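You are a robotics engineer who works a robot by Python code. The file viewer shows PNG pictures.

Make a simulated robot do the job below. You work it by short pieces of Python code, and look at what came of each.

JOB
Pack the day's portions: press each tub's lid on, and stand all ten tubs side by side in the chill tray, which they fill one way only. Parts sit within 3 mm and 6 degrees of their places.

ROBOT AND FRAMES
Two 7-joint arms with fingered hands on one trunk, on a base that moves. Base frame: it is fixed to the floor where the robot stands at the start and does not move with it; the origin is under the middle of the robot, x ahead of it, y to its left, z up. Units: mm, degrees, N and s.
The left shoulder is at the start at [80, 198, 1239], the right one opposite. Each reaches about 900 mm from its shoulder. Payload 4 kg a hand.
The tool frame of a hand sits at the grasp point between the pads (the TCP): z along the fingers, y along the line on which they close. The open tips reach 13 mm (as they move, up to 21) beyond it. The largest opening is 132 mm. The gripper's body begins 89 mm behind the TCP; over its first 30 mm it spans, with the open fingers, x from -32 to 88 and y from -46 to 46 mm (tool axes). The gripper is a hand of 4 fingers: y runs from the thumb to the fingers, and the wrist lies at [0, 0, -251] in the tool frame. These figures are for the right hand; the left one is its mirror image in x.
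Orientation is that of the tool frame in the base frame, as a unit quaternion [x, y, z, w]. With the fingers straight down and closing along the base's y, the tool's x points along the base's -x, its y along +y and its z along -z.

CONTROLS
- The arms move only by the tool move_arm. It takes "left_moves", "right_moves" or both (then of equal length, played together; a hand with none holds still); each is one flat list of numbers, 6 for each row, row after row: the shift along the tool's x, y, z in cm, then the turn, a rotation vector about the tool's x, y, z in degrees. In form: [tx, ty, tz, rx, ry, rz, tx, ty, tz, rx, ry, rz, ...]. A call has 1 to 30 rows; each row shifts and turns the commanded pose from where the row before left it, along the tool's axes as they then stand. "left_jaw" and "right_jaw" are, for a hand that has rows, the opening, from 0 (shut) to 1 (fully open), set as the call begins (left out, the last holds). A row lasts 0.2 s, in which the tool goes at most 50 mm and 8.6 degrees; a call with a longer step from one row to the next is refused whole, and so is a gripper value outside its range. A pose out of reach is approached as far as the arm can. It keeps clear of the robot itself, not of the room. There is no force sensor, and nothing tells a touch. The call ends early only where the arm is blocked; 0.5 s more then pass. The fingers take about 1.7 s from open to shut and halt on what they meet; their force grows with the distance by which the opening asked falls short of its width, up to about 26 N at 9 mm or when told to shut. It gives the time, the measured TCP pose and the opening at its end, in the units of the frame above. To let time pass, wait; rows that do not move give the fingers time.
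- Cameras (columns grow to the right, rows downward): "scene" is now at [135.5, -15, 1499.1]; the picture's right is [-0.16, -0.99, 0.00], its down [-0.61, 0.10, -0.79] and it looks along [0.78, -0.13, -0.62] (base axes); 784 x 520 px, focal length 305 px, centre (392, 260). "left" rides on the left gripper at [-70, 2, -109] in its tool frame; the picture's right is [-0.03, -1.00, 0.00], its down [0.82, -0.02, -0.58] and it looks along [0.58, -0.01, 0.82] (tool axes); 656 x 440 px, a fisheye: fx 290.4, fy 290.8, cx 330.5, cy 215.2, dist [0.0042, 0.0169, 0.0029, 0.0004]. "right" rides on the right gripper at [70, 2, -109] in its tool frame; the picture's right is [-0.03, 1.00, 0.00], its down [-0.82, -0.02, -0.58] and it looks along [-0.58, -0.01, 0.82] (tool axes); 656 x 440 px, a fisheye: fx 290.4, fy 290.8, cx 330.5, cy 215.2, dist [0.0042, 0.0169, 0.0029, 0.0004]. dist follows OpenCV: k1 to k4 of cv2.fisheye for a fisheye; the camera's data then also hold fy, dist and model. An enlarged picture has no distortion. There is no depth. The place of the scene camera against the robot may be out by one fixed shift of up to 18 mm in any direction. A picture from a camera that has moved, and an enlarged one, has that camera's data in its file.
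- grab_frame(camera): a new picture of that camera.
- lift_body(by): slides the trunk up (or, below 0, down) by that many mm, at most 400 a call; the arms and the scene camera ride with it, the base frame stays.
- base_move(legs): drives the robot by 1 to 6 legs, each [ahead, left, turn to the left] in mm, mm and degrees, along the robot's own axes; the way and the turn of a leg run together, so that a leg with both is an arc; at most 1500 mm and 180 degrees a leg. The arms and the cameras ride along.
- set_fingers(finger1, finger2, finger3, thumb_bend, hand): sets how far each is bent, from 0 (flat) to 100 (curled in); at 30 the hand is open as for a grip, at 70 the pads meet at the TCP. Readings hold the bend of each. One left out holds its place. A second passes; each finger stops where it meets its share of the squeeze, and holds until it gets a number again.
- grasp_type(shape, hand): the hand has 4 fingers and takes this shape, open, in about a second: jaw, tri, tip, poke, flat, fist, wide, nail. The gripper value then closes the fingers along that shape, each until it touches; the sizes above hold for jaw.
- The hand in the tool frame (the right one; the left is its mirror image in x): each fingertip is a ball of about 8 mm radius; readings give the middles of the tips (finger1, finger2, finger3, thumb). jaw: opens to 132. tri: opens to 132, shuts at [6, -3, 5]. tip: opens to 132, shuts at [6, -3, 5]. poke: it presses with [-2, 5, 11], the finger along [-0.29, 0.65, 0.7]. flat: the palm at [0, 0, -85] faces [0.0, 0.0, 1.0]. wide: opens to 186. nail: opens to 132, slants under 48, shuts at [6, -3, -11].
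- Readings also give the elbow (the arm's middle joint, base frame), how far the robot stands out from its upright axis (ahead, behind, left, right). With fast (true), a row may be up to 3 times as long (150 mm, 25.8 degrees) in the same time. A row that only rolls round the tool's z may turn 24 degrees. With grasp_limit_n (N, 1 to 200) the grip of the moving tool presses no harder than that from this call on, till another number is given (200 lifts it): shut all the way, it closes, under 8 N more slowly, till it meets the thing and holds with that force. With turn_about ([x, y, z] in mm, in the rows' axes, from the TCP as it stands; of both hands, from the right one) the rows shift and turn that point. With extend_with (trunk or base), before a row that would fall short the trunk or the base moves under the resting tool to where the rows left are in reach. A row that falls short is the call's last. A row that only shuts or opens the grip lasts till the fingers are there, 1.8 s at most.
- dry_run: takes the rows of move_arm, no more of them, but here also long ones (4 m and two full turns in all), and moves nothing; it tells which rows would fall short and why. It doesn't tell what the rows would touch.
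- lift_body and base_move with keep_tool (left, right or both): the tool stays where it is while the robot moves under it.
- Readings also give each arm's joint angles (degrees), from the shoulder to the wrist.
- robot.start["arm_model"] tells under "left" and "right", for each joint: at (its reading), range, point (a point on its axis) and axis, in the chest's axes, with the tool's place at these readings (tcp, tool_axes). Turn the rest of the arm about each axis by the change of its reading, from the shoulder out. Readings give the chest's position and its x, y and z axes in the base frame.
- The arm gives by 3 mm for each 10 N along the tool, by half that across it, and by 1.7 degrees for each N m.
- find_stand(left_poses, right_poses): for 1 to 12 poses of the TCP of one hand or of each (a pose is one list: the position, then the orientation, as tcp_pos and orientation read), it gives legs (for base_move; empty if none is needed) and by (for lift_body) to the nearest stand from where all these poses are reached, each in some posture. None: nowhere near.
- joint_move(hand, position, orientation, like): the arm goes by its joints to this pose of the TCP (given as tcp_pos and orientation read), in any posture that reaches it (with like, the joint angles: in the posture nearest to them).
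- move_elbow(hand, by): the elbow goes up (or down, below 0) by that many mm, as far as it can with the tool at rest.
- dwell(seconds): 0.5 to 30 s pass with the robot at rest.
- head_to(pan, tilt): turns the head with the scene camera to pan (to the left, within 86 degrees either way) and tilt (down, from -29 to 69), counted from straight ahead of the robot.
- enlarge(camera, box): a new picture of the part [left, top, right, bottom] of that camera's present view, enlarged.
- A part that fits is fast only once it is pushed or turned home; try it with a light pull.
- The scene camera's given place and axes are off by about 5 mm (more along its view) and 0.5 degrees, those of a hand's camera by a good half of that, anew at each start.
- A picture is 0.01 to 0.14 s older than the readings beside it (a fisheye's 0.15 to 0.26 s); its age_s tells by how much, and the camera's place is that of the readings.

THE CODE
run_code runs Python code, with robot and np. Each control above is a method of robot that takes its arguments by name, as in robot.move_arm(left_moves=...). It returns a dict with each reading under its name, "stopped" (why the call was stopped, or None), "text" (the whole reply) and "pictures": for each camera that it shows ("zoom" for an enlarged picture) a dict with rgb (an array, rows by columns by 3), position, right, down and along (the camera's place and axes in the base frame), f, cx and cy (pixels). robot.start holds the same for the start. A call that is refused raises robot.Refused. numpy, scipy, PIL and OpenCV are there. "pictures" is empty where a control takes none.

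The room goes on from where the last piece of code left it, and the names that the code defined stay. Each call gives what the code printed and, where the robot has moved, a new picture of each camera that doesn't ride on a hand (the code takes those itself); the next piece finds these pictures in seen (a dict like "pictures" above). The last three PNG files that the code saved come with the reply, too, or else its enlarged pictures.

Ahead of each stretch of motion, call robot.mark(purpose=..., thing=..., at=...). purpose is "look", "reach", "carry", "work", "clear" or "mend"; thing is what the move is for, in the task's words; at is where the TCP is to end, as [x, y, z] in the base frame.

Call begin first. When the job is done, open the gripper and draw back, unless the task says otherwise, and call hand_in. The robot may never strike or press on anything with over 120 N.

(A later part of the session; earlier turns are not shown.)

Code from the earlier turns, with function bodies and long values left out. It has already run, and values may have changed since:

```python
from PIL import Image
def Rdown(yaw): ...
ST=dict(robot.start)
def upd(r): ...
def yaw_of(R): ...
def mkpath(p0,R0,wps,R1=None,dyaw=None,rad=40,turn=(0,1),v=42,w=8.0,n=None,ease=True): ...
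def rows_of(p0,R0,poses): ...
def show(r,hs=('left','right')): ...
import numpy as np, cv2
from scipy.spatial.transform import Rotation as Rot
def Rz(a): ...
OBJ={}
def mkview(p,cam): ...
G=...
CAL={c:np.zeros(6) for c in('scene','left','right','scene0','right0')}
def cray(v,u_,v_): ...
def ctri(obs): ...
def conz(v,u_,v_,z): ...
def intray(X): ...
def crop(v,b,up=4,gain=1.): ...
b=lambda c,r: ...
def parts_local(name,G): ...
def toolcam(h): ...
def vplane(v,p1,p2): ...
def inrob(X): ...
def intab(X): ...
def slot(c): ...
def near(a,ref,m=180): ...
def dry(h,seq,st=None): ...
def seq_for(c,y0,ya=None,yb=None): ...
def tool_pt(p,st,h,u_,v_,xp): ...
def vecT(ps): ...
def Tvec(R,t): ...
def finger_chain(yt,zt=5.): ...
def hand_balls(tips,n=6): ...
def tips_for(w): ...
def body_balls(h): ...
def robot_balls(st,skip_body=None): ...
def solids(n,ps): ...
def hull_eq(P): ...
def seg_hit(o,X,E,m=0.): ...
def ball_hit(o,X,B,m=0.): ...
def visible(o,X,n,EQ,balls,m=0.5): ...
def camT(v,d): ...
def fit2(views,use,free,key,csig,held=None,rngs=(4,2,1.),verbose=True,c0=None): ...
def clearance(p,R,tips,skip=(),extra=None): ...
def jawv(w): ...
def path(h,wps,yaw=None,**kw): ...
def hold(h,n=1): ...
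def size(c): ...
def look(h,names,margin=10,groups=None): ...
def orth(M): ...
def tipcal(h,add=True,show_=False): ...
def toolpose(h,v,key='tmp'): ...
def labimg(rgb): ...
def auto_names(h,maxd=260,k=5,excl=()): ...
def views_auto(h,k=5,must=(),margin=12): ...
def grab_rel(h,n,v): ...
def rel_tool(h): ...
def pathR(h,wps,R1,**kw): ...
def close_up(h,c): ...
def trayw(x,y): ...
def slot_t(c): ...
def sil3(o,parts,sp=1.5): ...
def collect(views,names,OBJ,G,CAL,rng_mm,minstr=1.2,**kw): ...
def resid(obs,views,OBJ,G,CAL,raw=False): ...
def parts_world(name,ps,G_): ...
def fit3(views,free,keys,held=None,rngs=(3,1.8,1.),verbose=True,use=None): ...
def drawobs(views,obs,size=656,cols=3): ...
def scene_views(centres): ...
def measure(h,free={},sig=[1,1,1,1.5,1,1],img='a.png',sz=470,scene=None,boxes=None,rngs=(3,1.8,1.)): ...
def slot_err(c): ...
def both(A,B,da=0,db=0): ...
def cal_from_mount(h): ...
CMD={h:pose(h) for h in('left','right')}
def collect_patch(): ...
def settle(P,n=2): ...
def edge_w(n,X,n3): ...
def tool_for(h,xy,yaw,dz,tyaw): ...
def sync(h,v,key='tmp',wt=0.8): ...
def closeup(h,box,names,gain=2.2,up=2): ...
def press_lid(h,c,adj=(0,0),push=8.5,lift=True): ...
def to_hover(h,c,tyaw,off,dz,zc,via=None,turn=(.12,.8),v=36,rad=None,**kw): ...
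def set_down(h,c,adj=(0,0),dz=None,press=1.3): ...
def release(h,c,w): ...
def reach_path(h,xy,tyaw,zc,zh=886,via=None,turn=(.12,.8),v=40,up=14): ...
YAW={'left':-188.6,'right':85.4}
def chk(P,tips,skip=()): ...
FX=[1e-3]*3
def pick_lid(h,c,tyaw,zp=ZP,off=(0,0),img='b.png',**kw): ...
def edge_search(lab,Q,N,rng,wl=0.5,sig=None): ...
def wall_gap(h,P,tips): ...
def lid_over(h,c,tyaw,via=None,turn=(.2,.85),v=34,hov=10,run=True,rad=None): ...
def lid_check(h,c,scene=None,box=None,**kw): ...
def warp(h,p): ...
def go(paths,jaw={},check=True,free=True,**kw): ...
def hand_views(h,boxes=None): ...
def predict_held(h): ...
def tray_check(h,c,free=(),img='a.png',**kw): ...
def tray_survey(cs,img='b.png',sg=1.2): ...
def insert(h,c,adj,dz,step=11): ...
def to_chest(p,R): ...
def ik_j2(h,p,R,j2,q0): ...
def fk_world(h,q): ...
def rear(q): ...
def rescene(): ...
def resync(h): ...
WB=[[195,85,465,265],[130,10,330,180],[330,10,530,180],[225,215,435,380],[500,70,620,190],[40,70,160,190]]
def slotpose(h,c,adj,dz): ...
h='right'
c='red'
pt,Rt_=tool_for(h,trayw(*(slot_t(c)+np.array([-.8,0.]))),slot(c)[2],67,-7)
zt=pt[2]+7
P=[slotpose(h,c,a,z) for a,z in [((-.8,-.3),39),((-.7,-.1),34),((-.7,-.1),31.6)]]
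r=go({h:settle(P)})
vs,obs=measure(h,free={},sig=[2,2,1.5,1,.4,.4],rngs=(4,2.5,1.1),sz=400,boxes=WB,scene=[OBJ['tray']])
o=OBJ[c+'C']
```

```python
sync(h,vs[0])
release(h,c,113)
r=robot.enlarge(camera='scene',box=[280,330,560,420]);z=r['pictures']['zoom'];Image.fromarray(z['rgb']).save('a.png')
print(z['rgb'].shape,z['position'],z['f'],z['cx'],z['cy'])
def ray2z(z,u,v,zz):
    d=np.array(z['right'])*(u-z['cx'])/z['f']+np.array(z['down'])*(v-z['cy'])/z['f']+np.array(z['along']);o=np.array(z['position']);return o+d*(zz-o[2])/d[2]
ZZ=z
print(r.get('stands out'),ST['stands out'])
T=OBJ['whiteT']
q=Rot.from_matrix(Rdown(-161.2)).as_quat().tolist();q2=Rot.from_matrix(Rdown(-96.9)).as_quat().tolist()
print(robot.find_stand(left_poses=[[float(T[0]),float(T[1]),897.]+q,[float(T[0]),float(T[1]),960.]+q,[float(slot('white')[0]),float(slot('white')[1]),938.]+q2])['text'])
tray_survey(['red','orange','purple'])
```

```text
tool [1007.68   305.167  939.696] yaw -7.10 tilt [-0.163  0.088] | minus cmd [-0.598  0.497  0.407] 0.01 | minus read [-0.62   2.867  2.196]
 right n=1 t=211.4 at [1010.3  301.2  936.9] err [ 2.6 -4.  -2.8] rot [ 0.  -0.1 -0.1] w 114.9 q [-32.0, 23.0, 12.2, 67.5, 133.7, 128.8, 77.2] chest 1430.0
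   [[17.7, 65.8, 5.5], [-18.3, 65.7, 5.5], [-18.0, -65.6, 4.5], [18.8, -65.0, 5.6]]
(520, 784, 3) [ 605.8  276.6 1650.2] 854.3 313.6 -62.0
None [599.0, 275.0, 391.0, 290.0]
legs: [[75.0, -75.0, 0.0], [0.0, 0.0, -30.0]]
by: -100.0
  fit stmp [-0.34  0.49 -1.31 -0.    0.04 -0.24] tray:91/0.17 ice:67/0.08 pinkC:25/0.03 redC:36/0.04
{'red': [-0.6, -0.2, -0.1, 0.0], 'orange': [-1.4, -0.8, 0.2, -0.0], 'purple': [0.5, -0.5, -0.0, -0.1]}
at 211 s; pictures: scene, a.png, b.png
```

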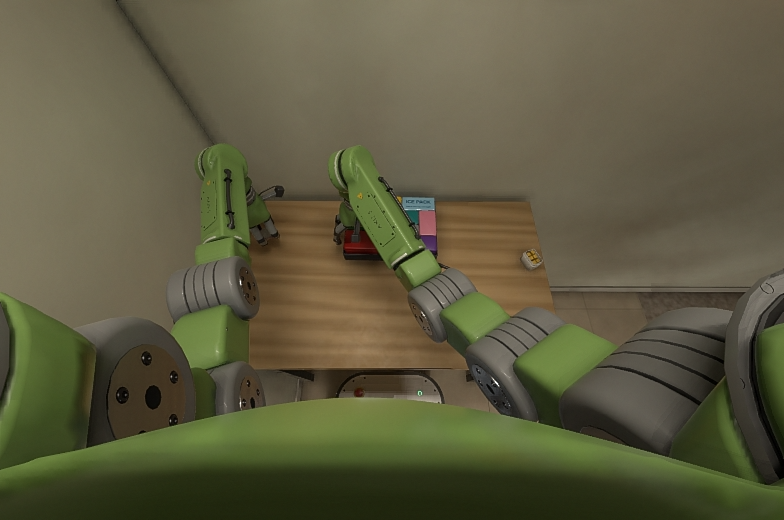

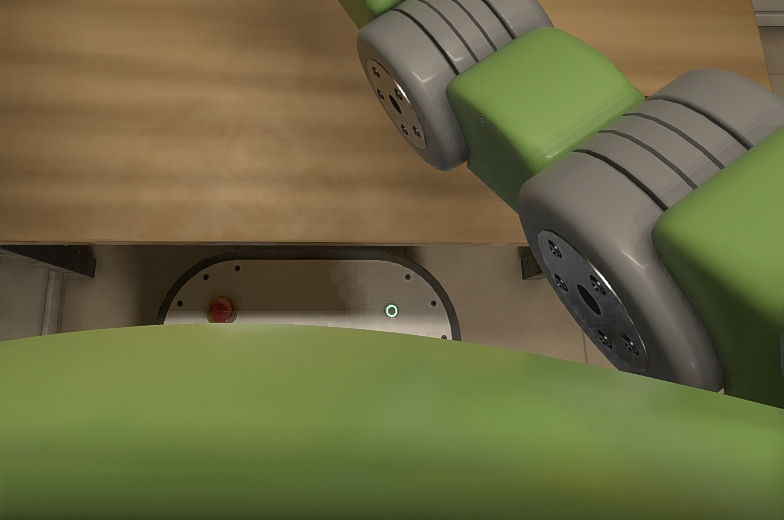

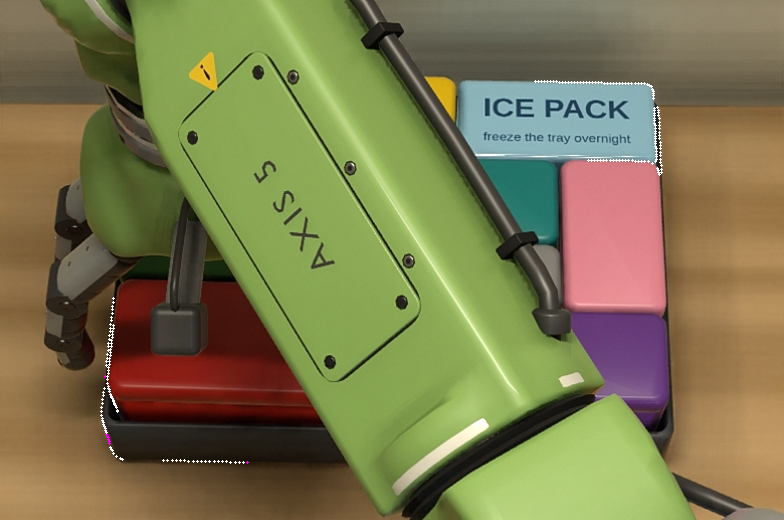

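```python
bx,by,bh=ST['robot x, y, heading']
def inrob(X): return Rz(-bh)@(np.array(X)-[bx,by,0])
print('leg R',inrob(ray2z(ZZ,522,279,0)),inrob(ray2z(ZZ,521,256,0)),'leg L',inrob(ray2z(ZZ,95,277,0)))
for zz in (150,250,350): print(zz,'base right',inrob(ray2z(ZZ,462,338,zz)),'front',inrob(ray2z(ZZ,310,247,zz)),'left',inrob(ray2z(ZZ,157,322,zz)))
print('table edge',inrob(ray2z(ZZ,310,241,859)))
print('white tub',inrob(np.r_[OBJ['whiteT'][:2],0]),'slot',inrob(np.r_[slot('white')[:2],0]))
RT=np.array([np.sin(np.radians(bh)),-np.cos(np.radians(bh)),0.])
for SH in (150,165,180):
    pt,Rt_=tool_for('left',OBJ['whiteT'][:2],OBJ['whiteT'][2],G['H']+22,-161);pre=pt-SH*RT
    print(SH,pre,np.linalg.norm((inrob(pre)-[77,198,0])[:2]))
```

```text
leg R [ 226.241 -377.519    0.   ] [ 265.199 -379.814    0.   ] leg L [228.973 390.855   0.   ]
150 base right [ 128.005 -238.568  150.   ] front [264.679   3.593 150.   ] left [150.863 248.411 150.   ]
250 base right [ 126.666 -222.718  250.   ] front [254.229   3.301 250.   ] left [148.  231.8 250. ]
350 base right [ 125.326 -206.868  350.   ] front [243.779   3.009 350.   ] left [145.137 215.189 350.   ]
table edge [195.572   1.536 859.   ]
white tub [ 463.784 -396.545    0.   ] slot [575.244 -12.84    0.   ]
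150 [933.238  -2.54  938.023] 587.335559500864
165 [934.727  12.386 938.023] 576.0792664906825
180 [936.217  27.312 938.023] 564.9969761925213
at 211 s; pictures: none, as the robot has not moved
```

```python
LEG=[6,-112,-15]
def outrob(X): return Rz(bh)@np.array(X,float)+[bx,by,0]
pt,Rt_=tool_for('left',OBJ['whiteT'][:2],OBJ['whiteT'][2],76,-161)
pre=outrob(Rz(15)@(inrob(pt)-[-1,-112,0]));Rpre=Rz(15)@Rt_
pl,Rl=CMD['left'];pr,Rr=CMD['right']
PL=mkpath(pl,Rl,[np.r_[pl[:2]+[-5,-70],pre[2]+4],pre],Rpre,rad=[35],turn=(.1,.9),v=40,w=7.5,n=16)
park=outrob([385,-330,965])
PR=[(pr+[0,0,7],Rr),(pr+[0,0,17],Rr)]+mkpath(pr+[0,0,17],Rr,[np.r_[pr[:2]+[-15,-35],966],park],Rr,rad=[25],v=42,n=13)
PR=PR+[PR[-1]]*(len(PL)-len(PR))
print([(tuple(np.round(a).astype(int).tolist()),tuple(np.round(b).astype(int).tolist()),int(np.linalg.norm(a-b))) for (a,_),(b,_) in zip(PL,PR)],len(PL),len(PR))
chk(PL,ST['left_fingertips'],['whiteL']);chk(PR[1:],ST['right_fingertips'],[]);print(wall_gap('left',PL,ST['left_fingertips']))
ex=[(pre-[0,0,52],Rpre),(pre+[0,0,30],Rpre)]
args={'left_moves':rows_of(warp('left',pl),Rl,[(warp('left',a),b) for a,b in PL+ex]),'right_moves':rows_of(pr,Rr,PR+[PR[-1]]*2)}
print(robot.dry_run(**args)['text'])
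```

```text
[((1063, 554, 925), (1008, 305, 947), 255), ((1061, 523, 942), (1008, 305, 957), 224), ((1057, 491, 951), (1000, 288, 961), 211), ((1053, 459, 954), (987, 256, 966), 213), ((1049, 426, 953), (974, 224, 966), 215), ((1044, 394, 953), (961, 192, 966), 218), ((1040, 361, 953), (947, 160, 966), 221), ((1035, 329, 952), (934, 128, 966), 224), ((1031, 296, 952), (921, 96, 966), 228), ((1026, 264, 952), (908, 64, 965), 232), ((1021, 231, 951), (894, 32, 965), 236), ((1017, 199, 951), (881, 0, 965), 240), ((1012, 166, 951), (868, -32, 965), 245), ((1008, 133, 950), (855, -64, 965), 250), ((1003, 98, 950), (849, -79, 965), 235), ((1001, 83, 950), (849, -79, 965), 221)] 16 16
  near: []
  near: []
(np.float64(63.8), np.float64(102.2))
every row is in reach
left fingertips at the last pose, as now bent (base frame): [[998.0, 53.0, 977.0], [1027.0, 73.0, 977.0], [1003.0, 110.0, 976.0], [974.0, 90.0, 976.0]]
right fingertips at the last pose, as now bent (base frame): [[839.0, -14.0, 955.0], [875.0, -19.0, 956.0], [858.0, -149.0, 956.0], [822.0, -144.0, 956.0]]
at 211 s; pictures: scene
```

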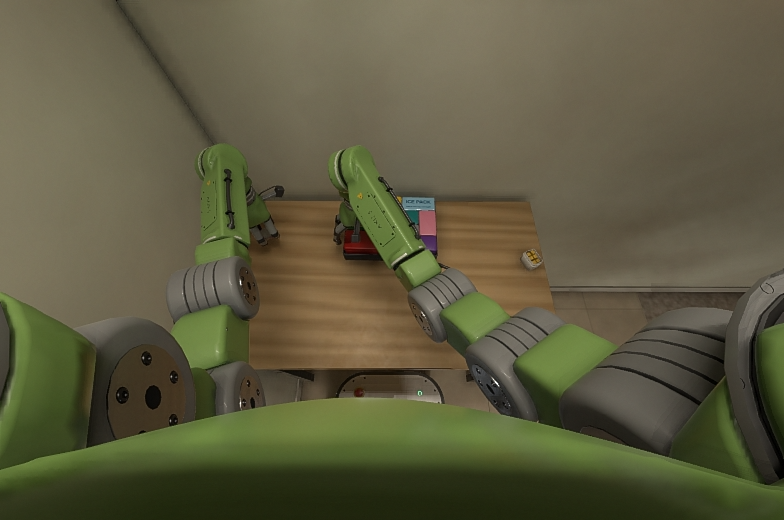

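```python
park=outrob([390,-375,955])
PR=[(pr+[0,0,7],Rr),(pr+[0,0,17],Rr)]+mkpath(pr+[0,0,17],Rr,[np.r_[pr[:2]+[-15,-35],966],park],Rr,rad=[25],v=42,n=14)
PL2=[(pl+[0,0,3],Rl),(pl+[0,0,10],Rl)]+mkpath(pl+[0,0,10],Rl,[np.r_[pl[:2]+[-5,-60],pre[2]+4],pre],Rpre,rad=[30],turn=(.1,.9),v=40,w=7.5,n=15)
robot.mark(purpose='carry',thing='white lid',at=[float(OBJ['whiteT'][0]),float(OBJ['whiteT'][1]),926.])
r=go({'left':settle(PL2,1),'right':PR});YAW['left']=-146
print(r['left_fingertips'],r['stands out'])
predict_held('left')
tray_survey(['red','green','blue','orange'])
```

```text
left n=18 t=216.1 at [998.6  82.  952.7] err [-2.2 -0.5  2.8] rot [-0.  -0.  -0.2] w 29.7 q [-38.6, 30.0, 41.4, 14.6, 32.5, -103.8, 19.7] chest 1425.2
 right n=18 t=216.1 at [ 848.9 -125.6  951.1] err [-0.4 -1.8 -3.9] rot [ 0.1 -0.3 -0.2] w 114.9 q [30.1, -15.7, 39.2, 88.3, 122.0, 145.4, 3.4] chest 1425.2
[[-18.2, 23.3, 4.4], [17.0, 21.9, 3.9], [17.4, -21.1, 4.7], [-18.4, -21.2, 4.8]] [578.0, 275.0, 291.0, 454.0]
  fit stmp [ 0.06  0.17 -0.59 -0.01 -0.    0.03] tray:35/0.23 yellowC:10/0.06 greenC:50/0.05
{'red': [-0.6, -0.2, -0.1, 0.0], 'green': [-0.1, 0.5, -0.1, -0.0], 'blue': [-1.2, -0.2, -0.2, -0.1], 'orange': [-1.4, -0.8, 0.2, -0.0]}
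at 216 s; pictures: scene, b.png
```

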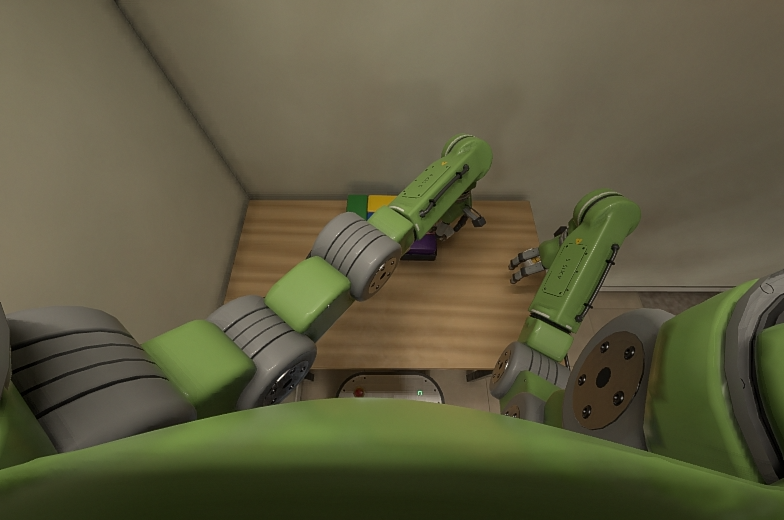

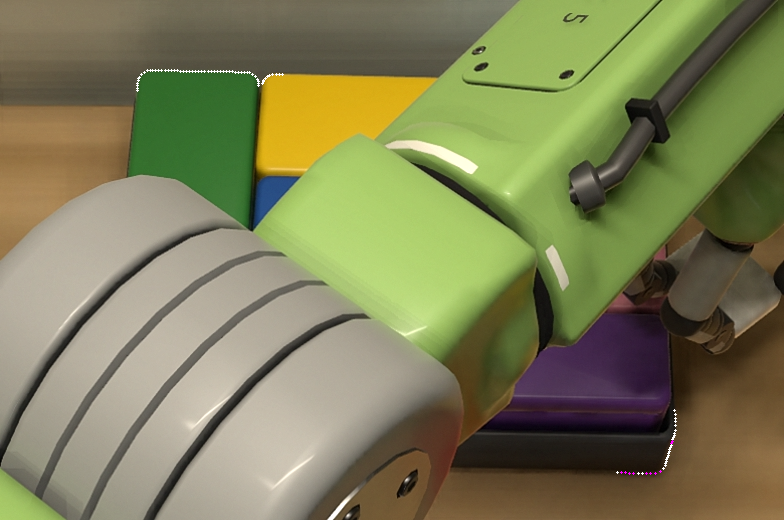

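```python
a=robot.grab_frame(camera='right')['pictures']['right']['rgb'];b=robot.grab_frame(camera='left')['pictures']['left']['rgb']
Image.fromarray(np.hstack([a,b])).save('a.png')
Image.fromarray(robot.enlarge(camera='scene',box=[300,340,540,420])['pictures']['zoom']['rgb']).save('b.png')
```

```text
at 216 s; pictures: a.png, b.png
```

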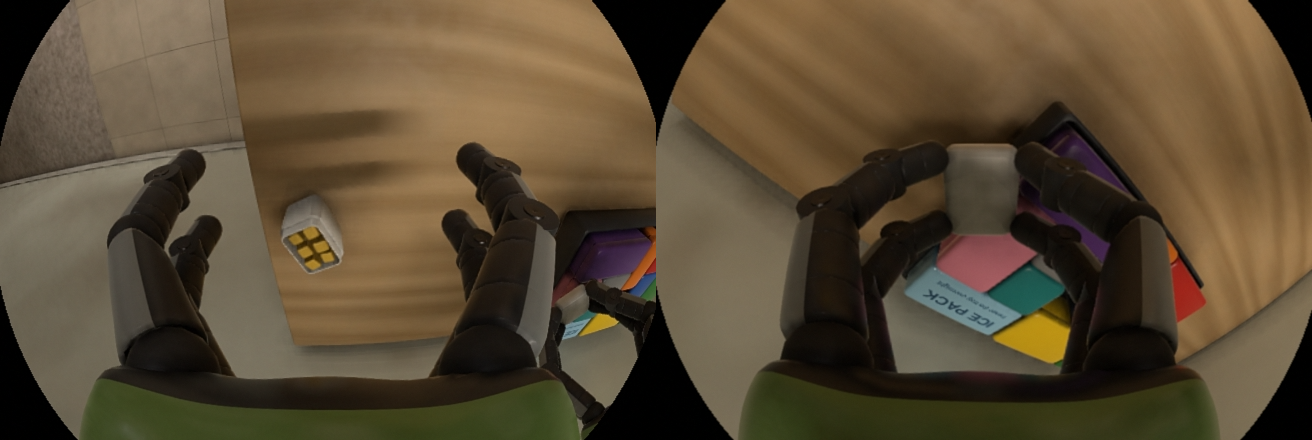

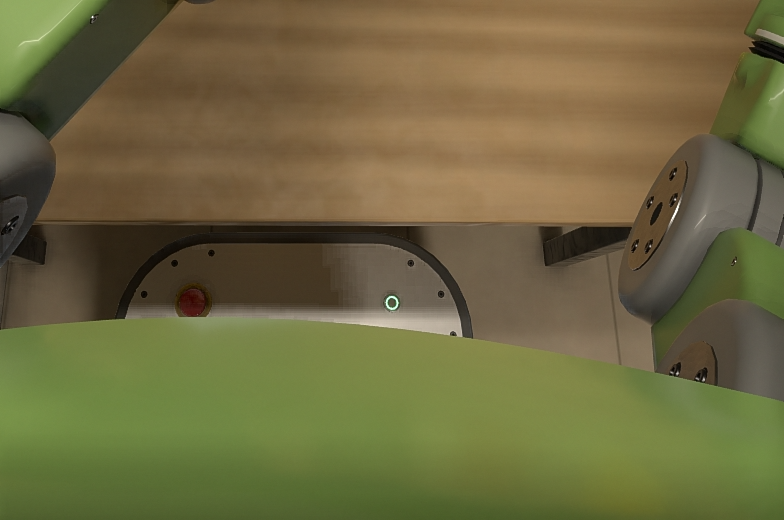

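```python
r=upd(robot.base_move(legs=[LEG]));show(r);YAW['left']=-161
for k in CMD: resync(k)
predict_held('left')
h='left';c='white'
a=robot.grab_frame(camera='left')['pictures']['left']['rgb'];Image.fromarray(a).resize((1312,880),Image.BICUBIC).save('b.png')
print(OBJ['whiteL'],OBJ['whiteT'])
sv=scene_views([OBJ['tray'],[900,-130]])
ob=fit3(sv,{},{'stmp':np.r_[4,4,2,.3,.3,.3]},rngs=(8,4,2,1))
Image.fromarray(drawobs(sv,ob,600,2)).save('a.png')
```

```text
t 218.1 stopped None
  left [ 910.4 -151.4  950.8] yaw -162.28 zax [ 0.002  0.    -1.   ] w 30.4 q [-38.6, 30.0, 41.4, 14.7, 32.5, -103.8, 19.6]
  right [ 710.  -313.9  951.4] yaw -22.26 zax [ 0.002  0.002 -1.   ] w 114.9 q [30.0, -15.7, 39.2, 88.3, 121.9, 145.5, 3.4]
  base [481.3, 175.5, -20.9] chest [480.7, 170.0, 1426.1]
[ 913.299 -153.103   18.574   76.081   -0.      -0.177] [ 920.606 -152.548   18.794]
  fit stmp [ 3.81 -1.31  0.22  0.13 -0.06 -0.07] tray:29/0.37 ice:107/0.11 yellowC:126/0.16 blueC:86/0.25 pinkC:31/0.02 tealC:58/0.23 orangeC:45/0.26 greyC:13/0.32 greenC:121/0.10 redC:114/0.30 whiteL:12/0.18 whiteT:39/0.53
at 218 s; pictures: scene, b.png, a.png
```

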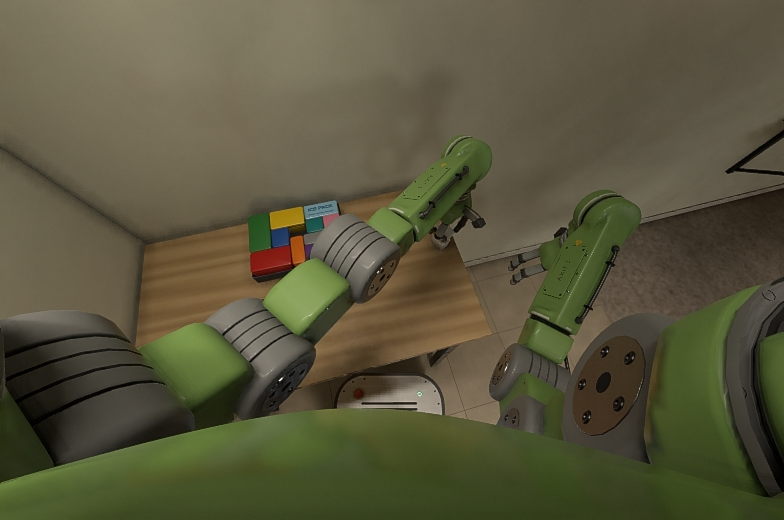

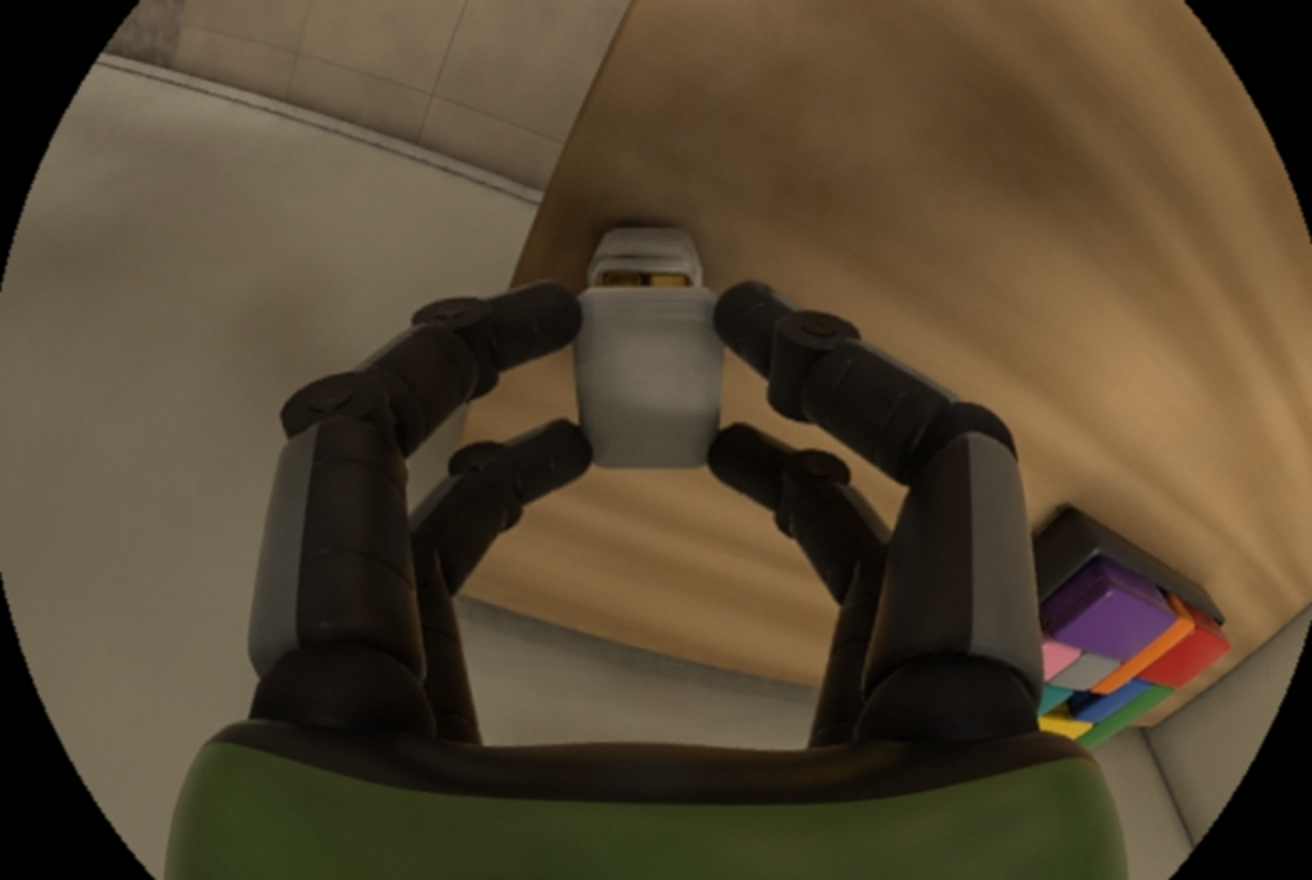

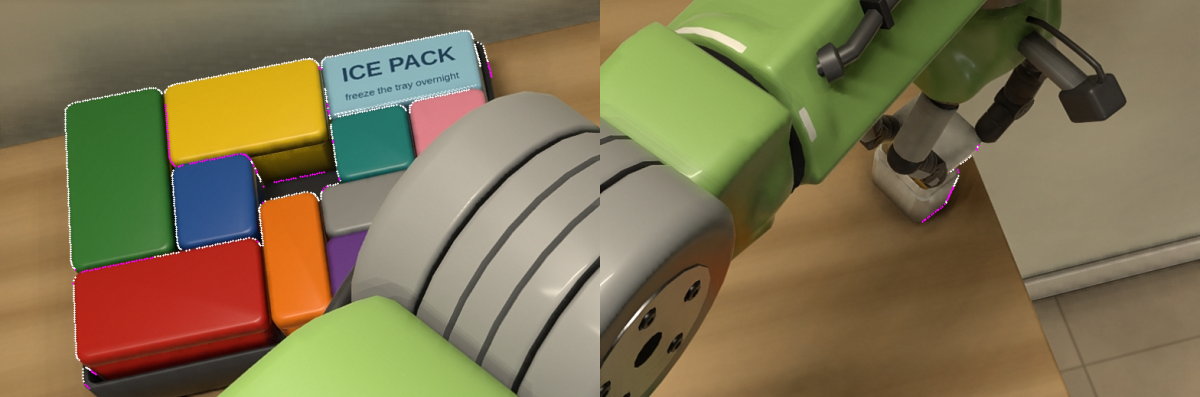

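```python
CAL['scene']=CAL['stmp'].copy()
BX=[[250,85,400,250],[280,100,370,170],[505,240,625,375]]
vs,obs=measure(h,free={c+'T':[.5,.5,.3]+FX},sig=[2,2,1.2,1,.4,.4],rngs=(6,3,1.5,1.1),sz=500,boxes=BX,scene=[OBJ['whiteT']]);sync(h,vs[0])
print('lid-tub',OBJ[c+'L'][:2]-OBJ[c+'T'][:2],(OBJ[c+'L'][2]-OBJ[c+'T'][2]+45)%90-45)
Image.fromarray(closeup(h,[260,95,390,245],[c+'L',c+'T'],gain=1.8,up=1.6)).save('b.png')
```

```text
fit tmp [ 1.73  1.09 -0.46  0.12  0.09  0.02] whiteL:76/0.05 whiteT:152/0.19 tray:146/0.08 blueC:26/0.11 purpleC:68/0.16 orangeC:73/0.10 greyC:12/0.11 greenC:34/0.02 redC:65/0.12
  fit stmp [-0.12  0.11  0.01 -0.03 -0.04  0.01] whiteL:13/1.26 whiteT:45/0.21
  whiteT [ 920.27  -152.266   18.767    0.      -0.       0.   ]
  whiteL [ 913.866 -152.287   19.189   77.796   -0.085   -0.163]
  in tool whiteL [ 1.63   1.428 14.396] x axis [ 1.    -0.023 -0.001] z axis [-0.001 -0.001 -1.   ]
  tool [ 911.858 -151.415  951.267] yaw -162.12 tilt [ 0.004 -0.105] | minus cmd [0.858 0.932 1.267] 0.16 | minus read [ 1.458 -0.015  0.467]
lid-tub [-6.404 -0.021] 0.4223467175864002
at 218 s; pictures: a.png, b.png
```

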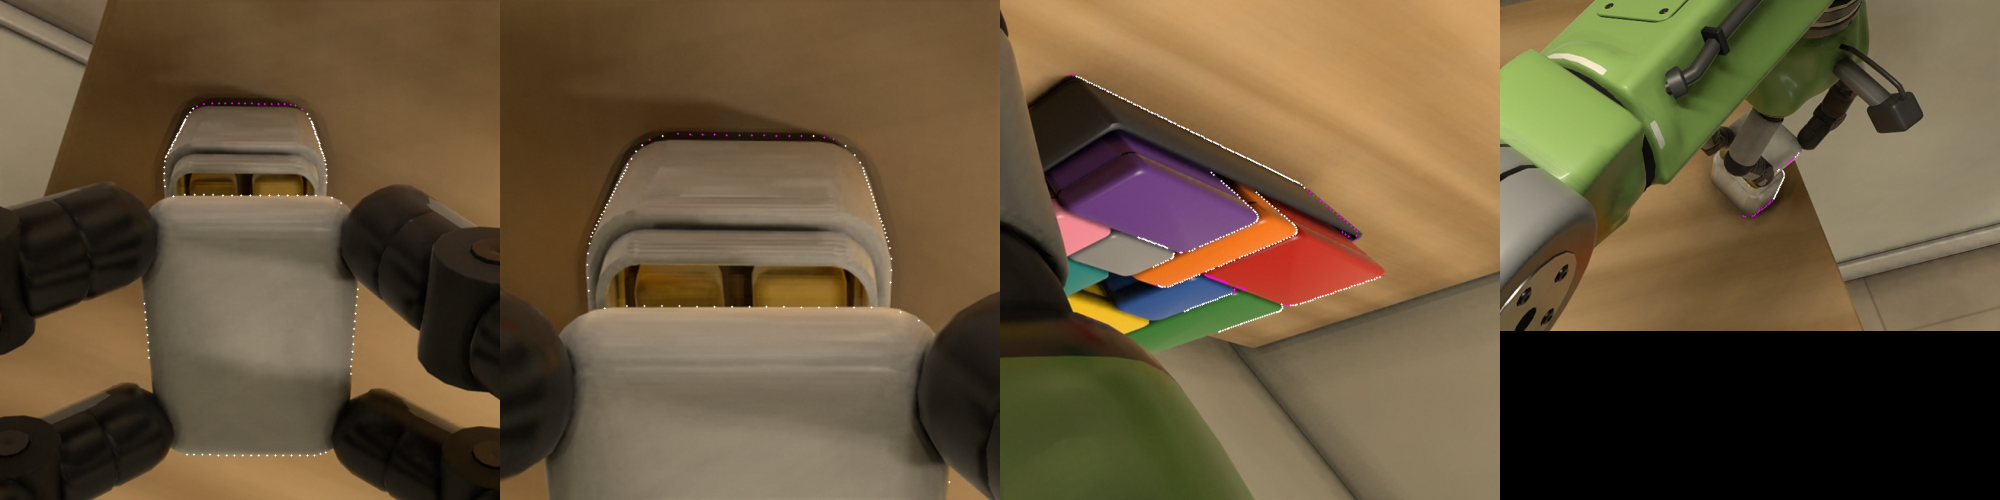

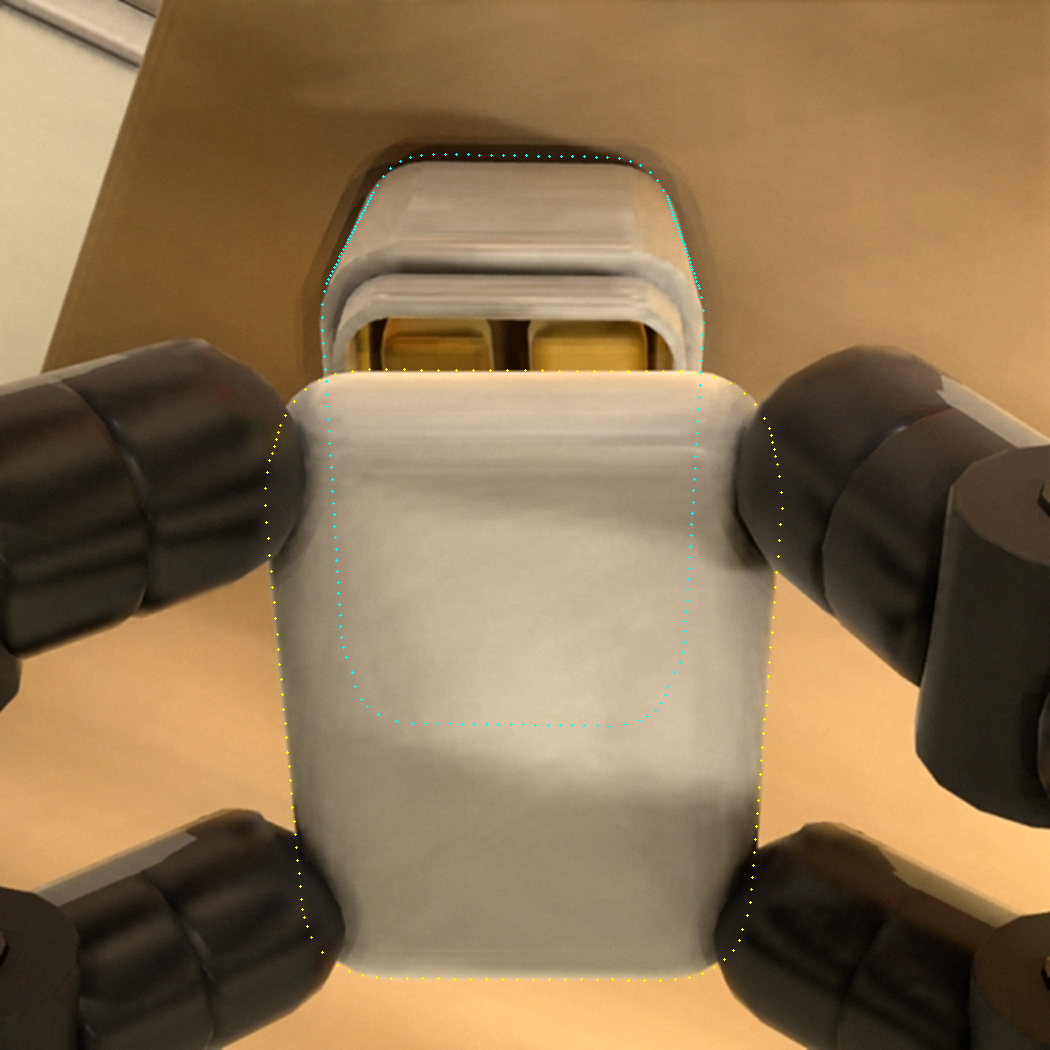

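```python
T=OBJ[c+'T'];pt,Rt_=tool_for(h,T[:2],T[2],G['H']+10,-161);p,R=CMD[h]
P=[(np.r_[p[:2]*.5+pt[:2]*.5,p[2]-5],Rt_),(np.r_[pt[:2],pt[2]+8],Rt_),(pt,Rt_)]
r=go({h:settle(P)});print(r[h+'_fingertips']);predict_held(h)
vs,obs=measure(h,free={c+'T':[.3,.3,.2]+FX},sig=[2,2,1.2,1,.4,.4],rngs=(5,2.5,1.1),sz=500,boxes=BX,scene=[OBJ['whiteT']]);sync(h,vs[0])
print('lid-tub',OBJ[c+'L'][:2]-OBJ[c+'T'][:2],(OBJ[c+'L'][2]-OBJ[c+'T'][2]+45)%90-45)
Image.fromarray(closeup(h,[260,95,390,245],[c+'L',c+'T'],gain=1.8,up=1.6)).save('b.png')
```

```text
left n=5 t=219.7 at [ 918.3 -149.8  926.1] err [0.  1.6 0.5] rot [ 0.  -0.1  0. ] w 30.6 q [-38.1, 33.7, 33.9, 15.3, 30.6, -99.5, 16.7] chest 1423.4
[[-18.0, 22.7, 4.2], [17.0, 21.9, 3.9], [17.3, -20.8, 4.1], [-19.8, -20.6, 3.7]]
  fit tmp [-0.13  0.96  0.57  0.12  0.1  -0.1 ] whiteL:71/0.06 whiteT:142/0.20 tray:154/0.05 blueC:31/0.08 pinkC:9/0.27 purpleC:90/0.10 orangeC:88/0.22 greyC:33/0.10 greenC:42/0.05 redC:82/0.75
  fit stmp [-0.27  0.19  0.04 -0.05 -0.08  0.01] whiteL:14/0.45 whiteT:43/0.18
  whiteT [ 920.141 -152.108   18.747    0.      -0.       0.   ]
  whiteL [ 920.506 -149.954   18.971   53.005   -0.184   -0.16 ]
  in tool whiteL [ 1.419  1.439 14.108] x axis [ 1.    -0.028 -0.002] z axis [-0.002 -0.001 -1.   ]
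  tool [ 918.708 -148.968  926.187] yaw -162.64 tilt [-0.015 -0.101] | minus cmd [0.414 2.427 0.613] -0.09 | minus read [0.408 0.832 0.087]
lid-tub [0.364 2.154] 0.2245479536314292
at 220 s; pictures: scene, a.png, b.png
```

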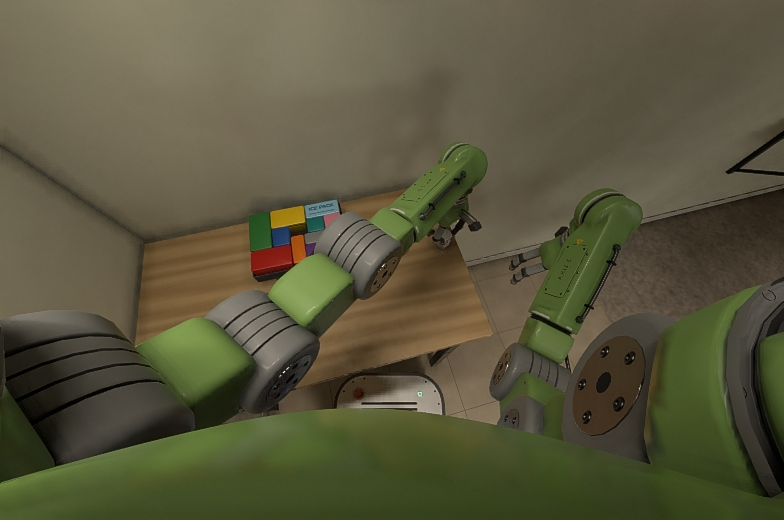

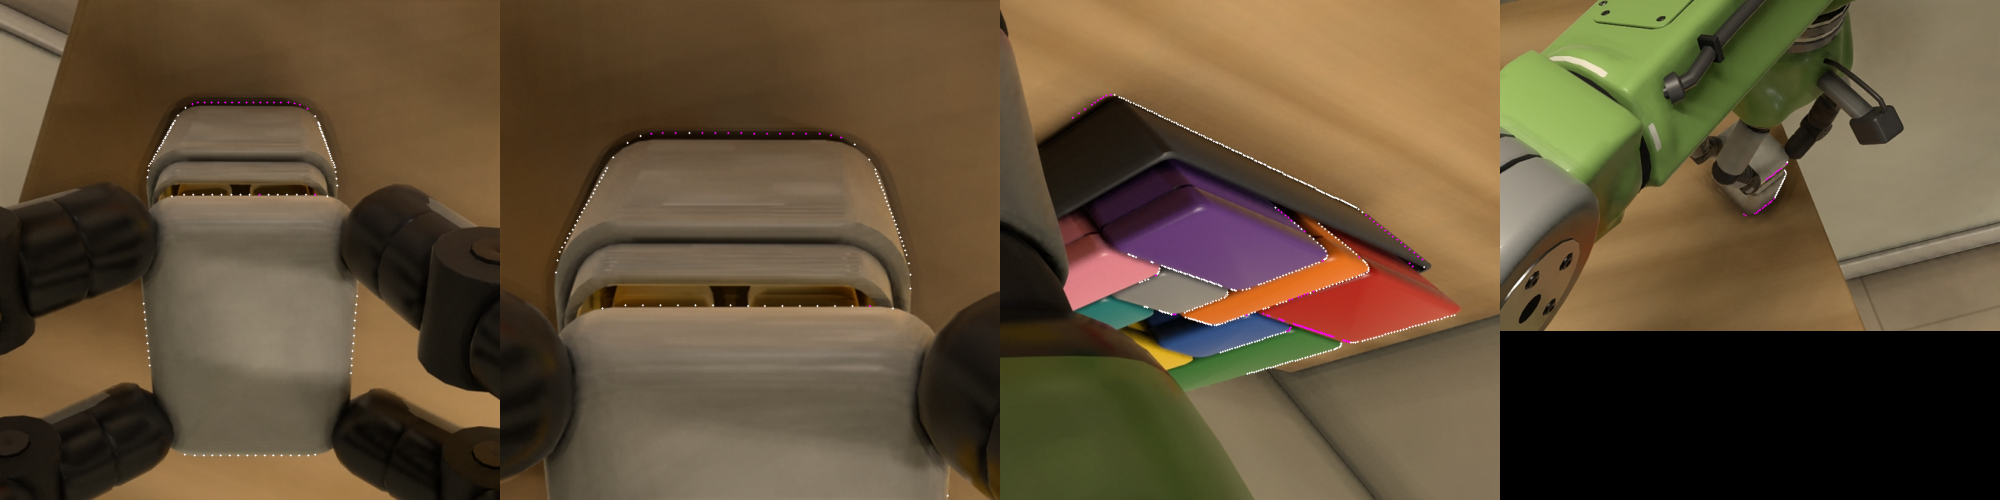

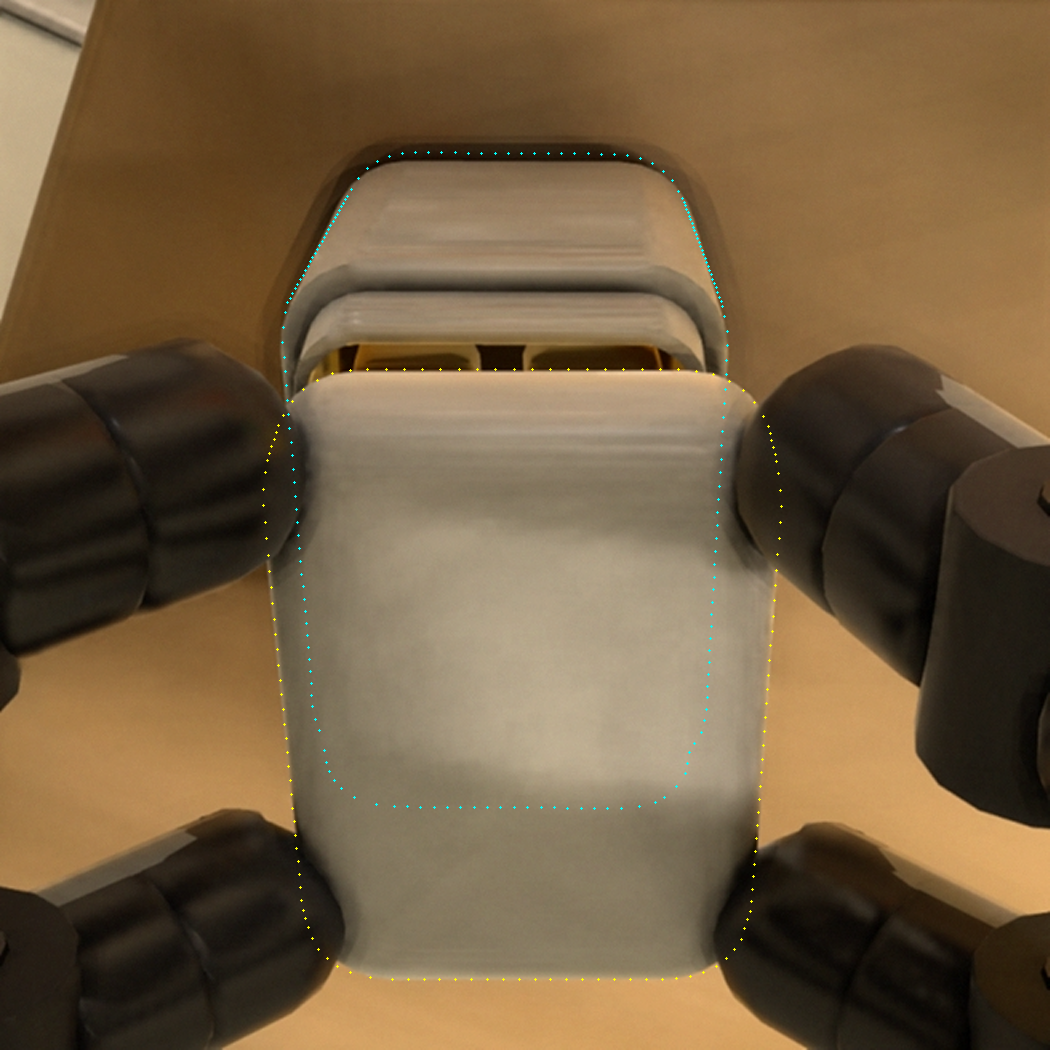

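```python
ok=press_lid(h,c,adj=(.3,.1))
if ok:
    close_up(h,c)
    vs,obs=measure(h,sig=[2,2,1.2,1,.4,.4],rngs=(4,2,1.1),sz=500,scene=[OBJ[c+'C']],boxes=BX)
    Image.fromarray(closeup(h,[260,95,390,245],[c+'C'],gain=1.8,up=1.6)).save('b.png')
```

```text
left n=5 t=221.0 at [ 918.5 -153.6  906.7] err [-0.2 -2.5  0.6] rot [-0.1 -0.1  0.4] w 30.7 q [-38.3, 37.7, 27.2, 14.7, 28.6, -95.0, 15.0] chest 1423.5
  short of seat by 0.7 [[-18.0, 22.7, 4.2], [17.0, 21.9, 3.9], [17.3, -20.8, 4.1], [-19.8, -20.6, 3.7]]
 left n=3 t=221.7 at [ 918.4 -155.5  905.6] err [-0.3 -4.4  7. ] rot [-0.4 -0.2  0.1] w 31.5 q [-38.3, 39.6, 24.7, 14.4, 28.0, -93.6, 14.3] chest 1423.7
  pressed, gave by 7.1 [[-18.0, 22.7, 4.2], [18.3, 23.5, 3.5], [17.3, -20.8, 4.1], [-19.8, -20.6, 3.7]]
 left n=5 t=223.0 at [ 917.4 -153.6  924.7] err [-1.3 -2.5 -1.4] rot [0.  0.  0.2] w 31.4 q [-38.3, 35.0, 32.1, 15.6, 30.5, -99.4, 16.8] chest 1420.7
[[-18.0, 22.7, 4.2], [18.3, 23.5, 3.5], [17.3, -20.8, 4.1], [-19.8, -20.6, 3.7]]
  fit tmp [ 1.88  0.88 -1.49 -0.18 -0.13 -0.22] whiteC:131/0.19 tray:154/0.07 blueC:39/0.03 pinkC:15/0.20 tealC:5/0.37 purpleC:101/0.09 orangeC:85/0.25 greyC:39/0.09 greenC:45/0.09 redC:48/0.97
  fit stmp [-0.19  0.25  0.05 -0.06 -0.07  0.02] whiteC:43/0.14
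  whiteC [ 919.566 -153.153   18.341   20.013   -0.229   -0.175]
  in tool whiteC [ 1.176  1.244 46.946] x axis [ 1.    -0.017  0.001] z axis [ 0.001  0.003 -1.   ]
at 223 s; pictures: scene, a.png, b.png
```

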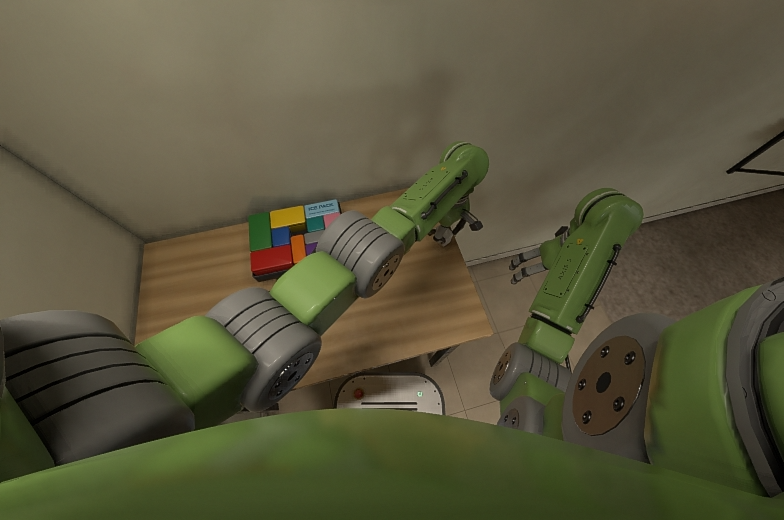

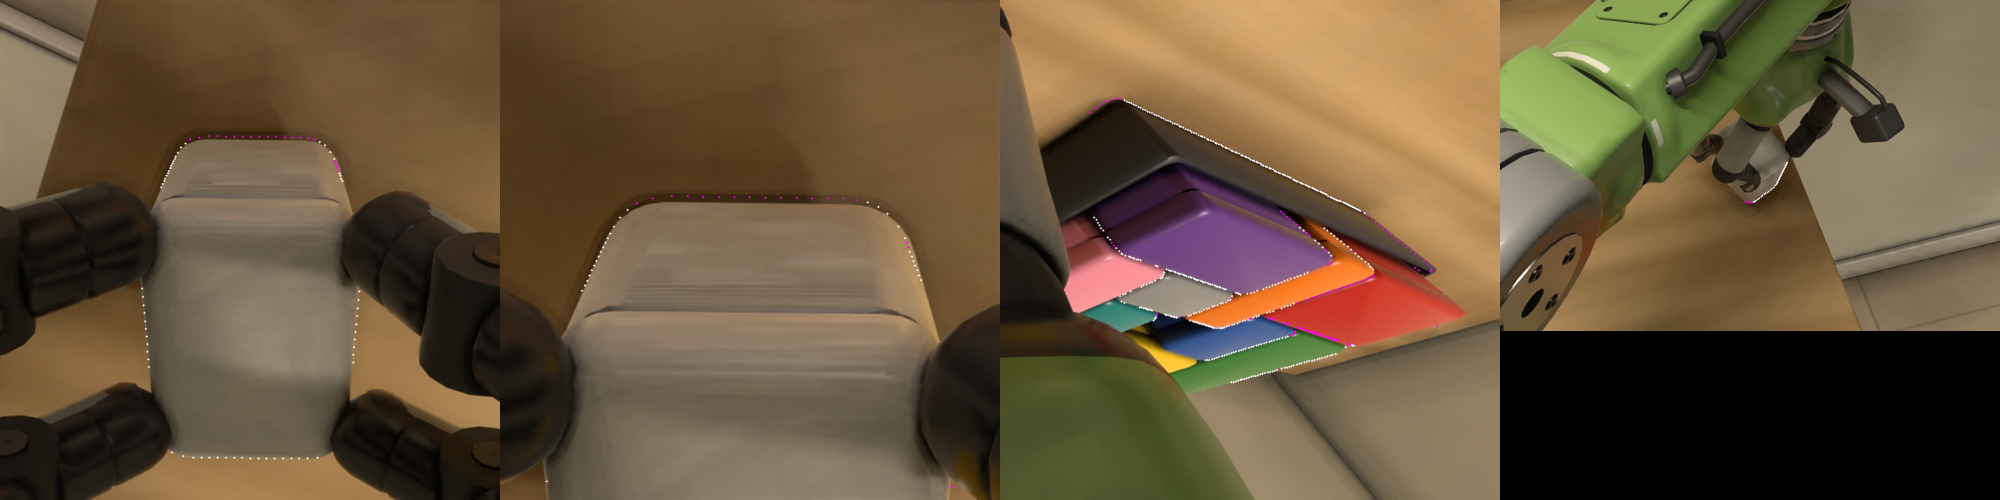

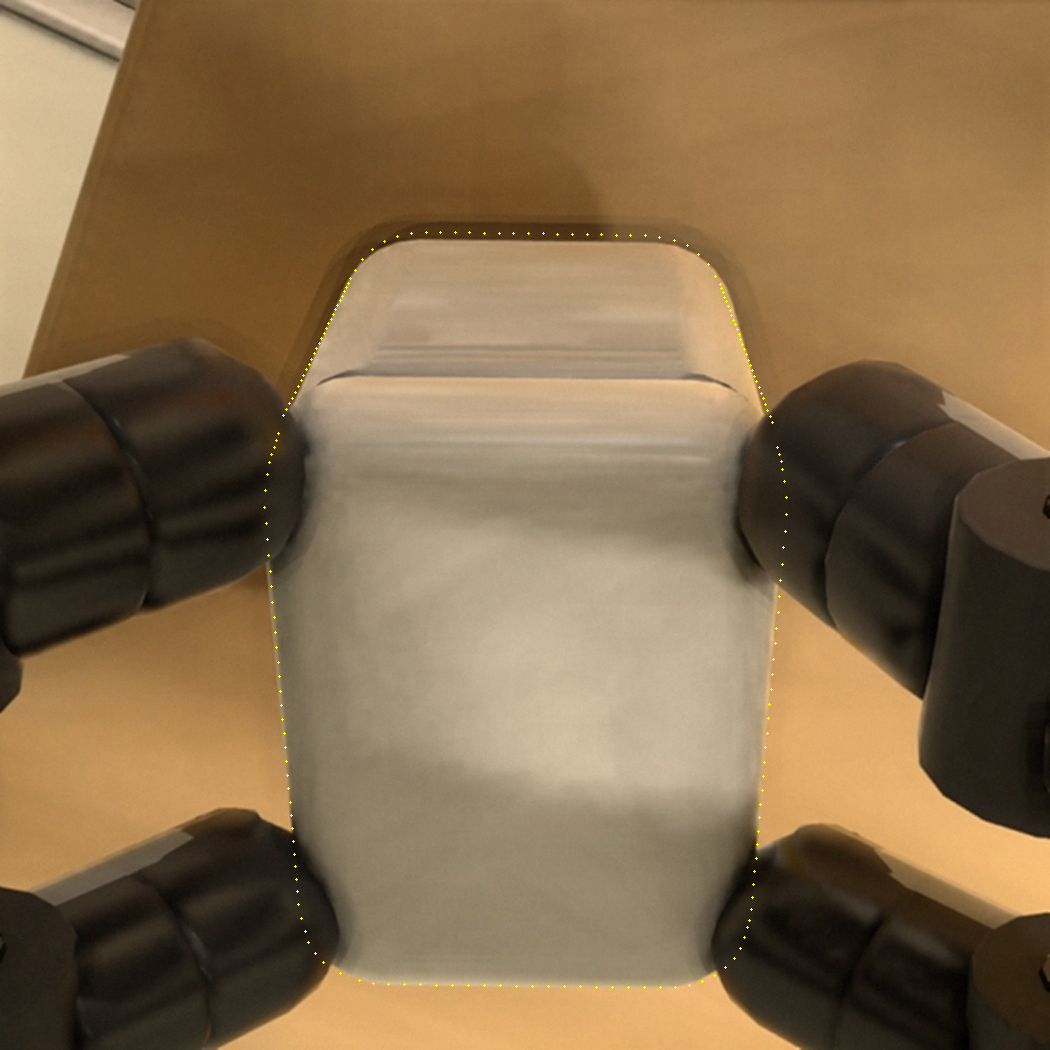

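```python
sync(h,vs[0])
robot.mark(purpose='carry',thing='white tub',at=[float(a) for a in np.r_[slot(c)[:2],938]])
p,R=CMD[h];pt,Rt_=tool_for(h,trayw(*(slot_t(c)+np.array([-.8,-.4]))),slot(c)[2],69,-97);zt=pt[2]+7
P=pathR(h,[np.r_[p[:2]+[22,55],zt],np.r_[pt[:2],zt],pt],Rt_,rad=[40,14],turn=(.15,.85),v=38,w=7.5)
print([tuple(np.round(a).astype(int).tolist())+(round(yaw_of(b)),) for a,b in P],len(P),wall_gap(h,P,ST[h+'_fingertips']))
r=go({h:settle(P)});YAW[h]=yaw_of(CMD[h][1]);print(r[h+'_fingertips'])
predict_held(h)
vs,obs=measure(h,free={},sig=[2,2,1.5,1,.4,.4],rngs=(5,2.5,1.1),sz=400,scene=[OBJ['tray']])
o=OBJ[c+'C'];print(slot_err(c),intray(vecT(o)[1]+vecT(o)[0][:,2]*38)[:2]-slot_t(c))
```

```text
tool [ 917.836 -152.019  926.023] yaw -162.64 tilt [-0.073 -0.058] | minus cmd [-0.834 -0.965 -0.063] 0.22 | minus read [0.436 1.581 1.323]
[(923, -138, 940, -163), (934, -112, 965, -163), (946, -83, 979, -156), (958, -51, 982, -149), (971, -20, 982, -141), (984, 11, 982, -134), (997, 43, 982, -126), (1009, 74, 982, -119), (1022, 106, 982, -111), (1035, 137, 982, -104), (1048, 169, 982, -98), (1062, 204, 982, -98), (1067, 217, 975, -98)] 13 (np.float64(398.1), np.float64(65.8))
 left n=15 t=226.9 at [1067.6  212.4  972.3] err [ 0.3 -4.5 -2.7] rot [ 0.1  0.2 -0.2] w 30.7 q [5.7, -7.0, 78.8, 23.2, 39.3, -117.0, 46.2] chest 1419.9
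[[-18.0, 22.7, 4.2], [18.3, 23.5, 3.5], [17.3, -20.8, 4.1], [-19.8, -20.6, 3.7]]
  fit tmp [-2.29 -1.35 -2.83 -0.27  0.36  0.57] ice:108/0.56 yellowC:36/0.50 blueC:56/0.25 tealC:157/0.10 purpleC:133/0.08 orangeC:33/0.08 greyC:121/0.41 greenC:119/0.38 whiteC:131/0.09 pinkC:51/0.27 redC:11/0.73
  fit stmp [-1.49 -1.03  1.2  -0.08  0.03  0.1 ] tray:202/0.21 ice:116/0.11 pinkC:47/0.05 tealC:46/0.09 purpleC:114/0.06 orangeC:54/0.42 greyC:54/0.09
  whiteC [1070.541  215.976   82.543   68.309    0.41     1.033]
  in tool whiteC [ 1.149  1.21  46.791] x axis [ 1.    -0.015  0.002] z axis [ 0.002  0.004 -1.   ]
[ 1.176 -2.089 -0.581 50.509] [ 1.889 -2.276]
at 227 s; pictures: scene, a.png
```

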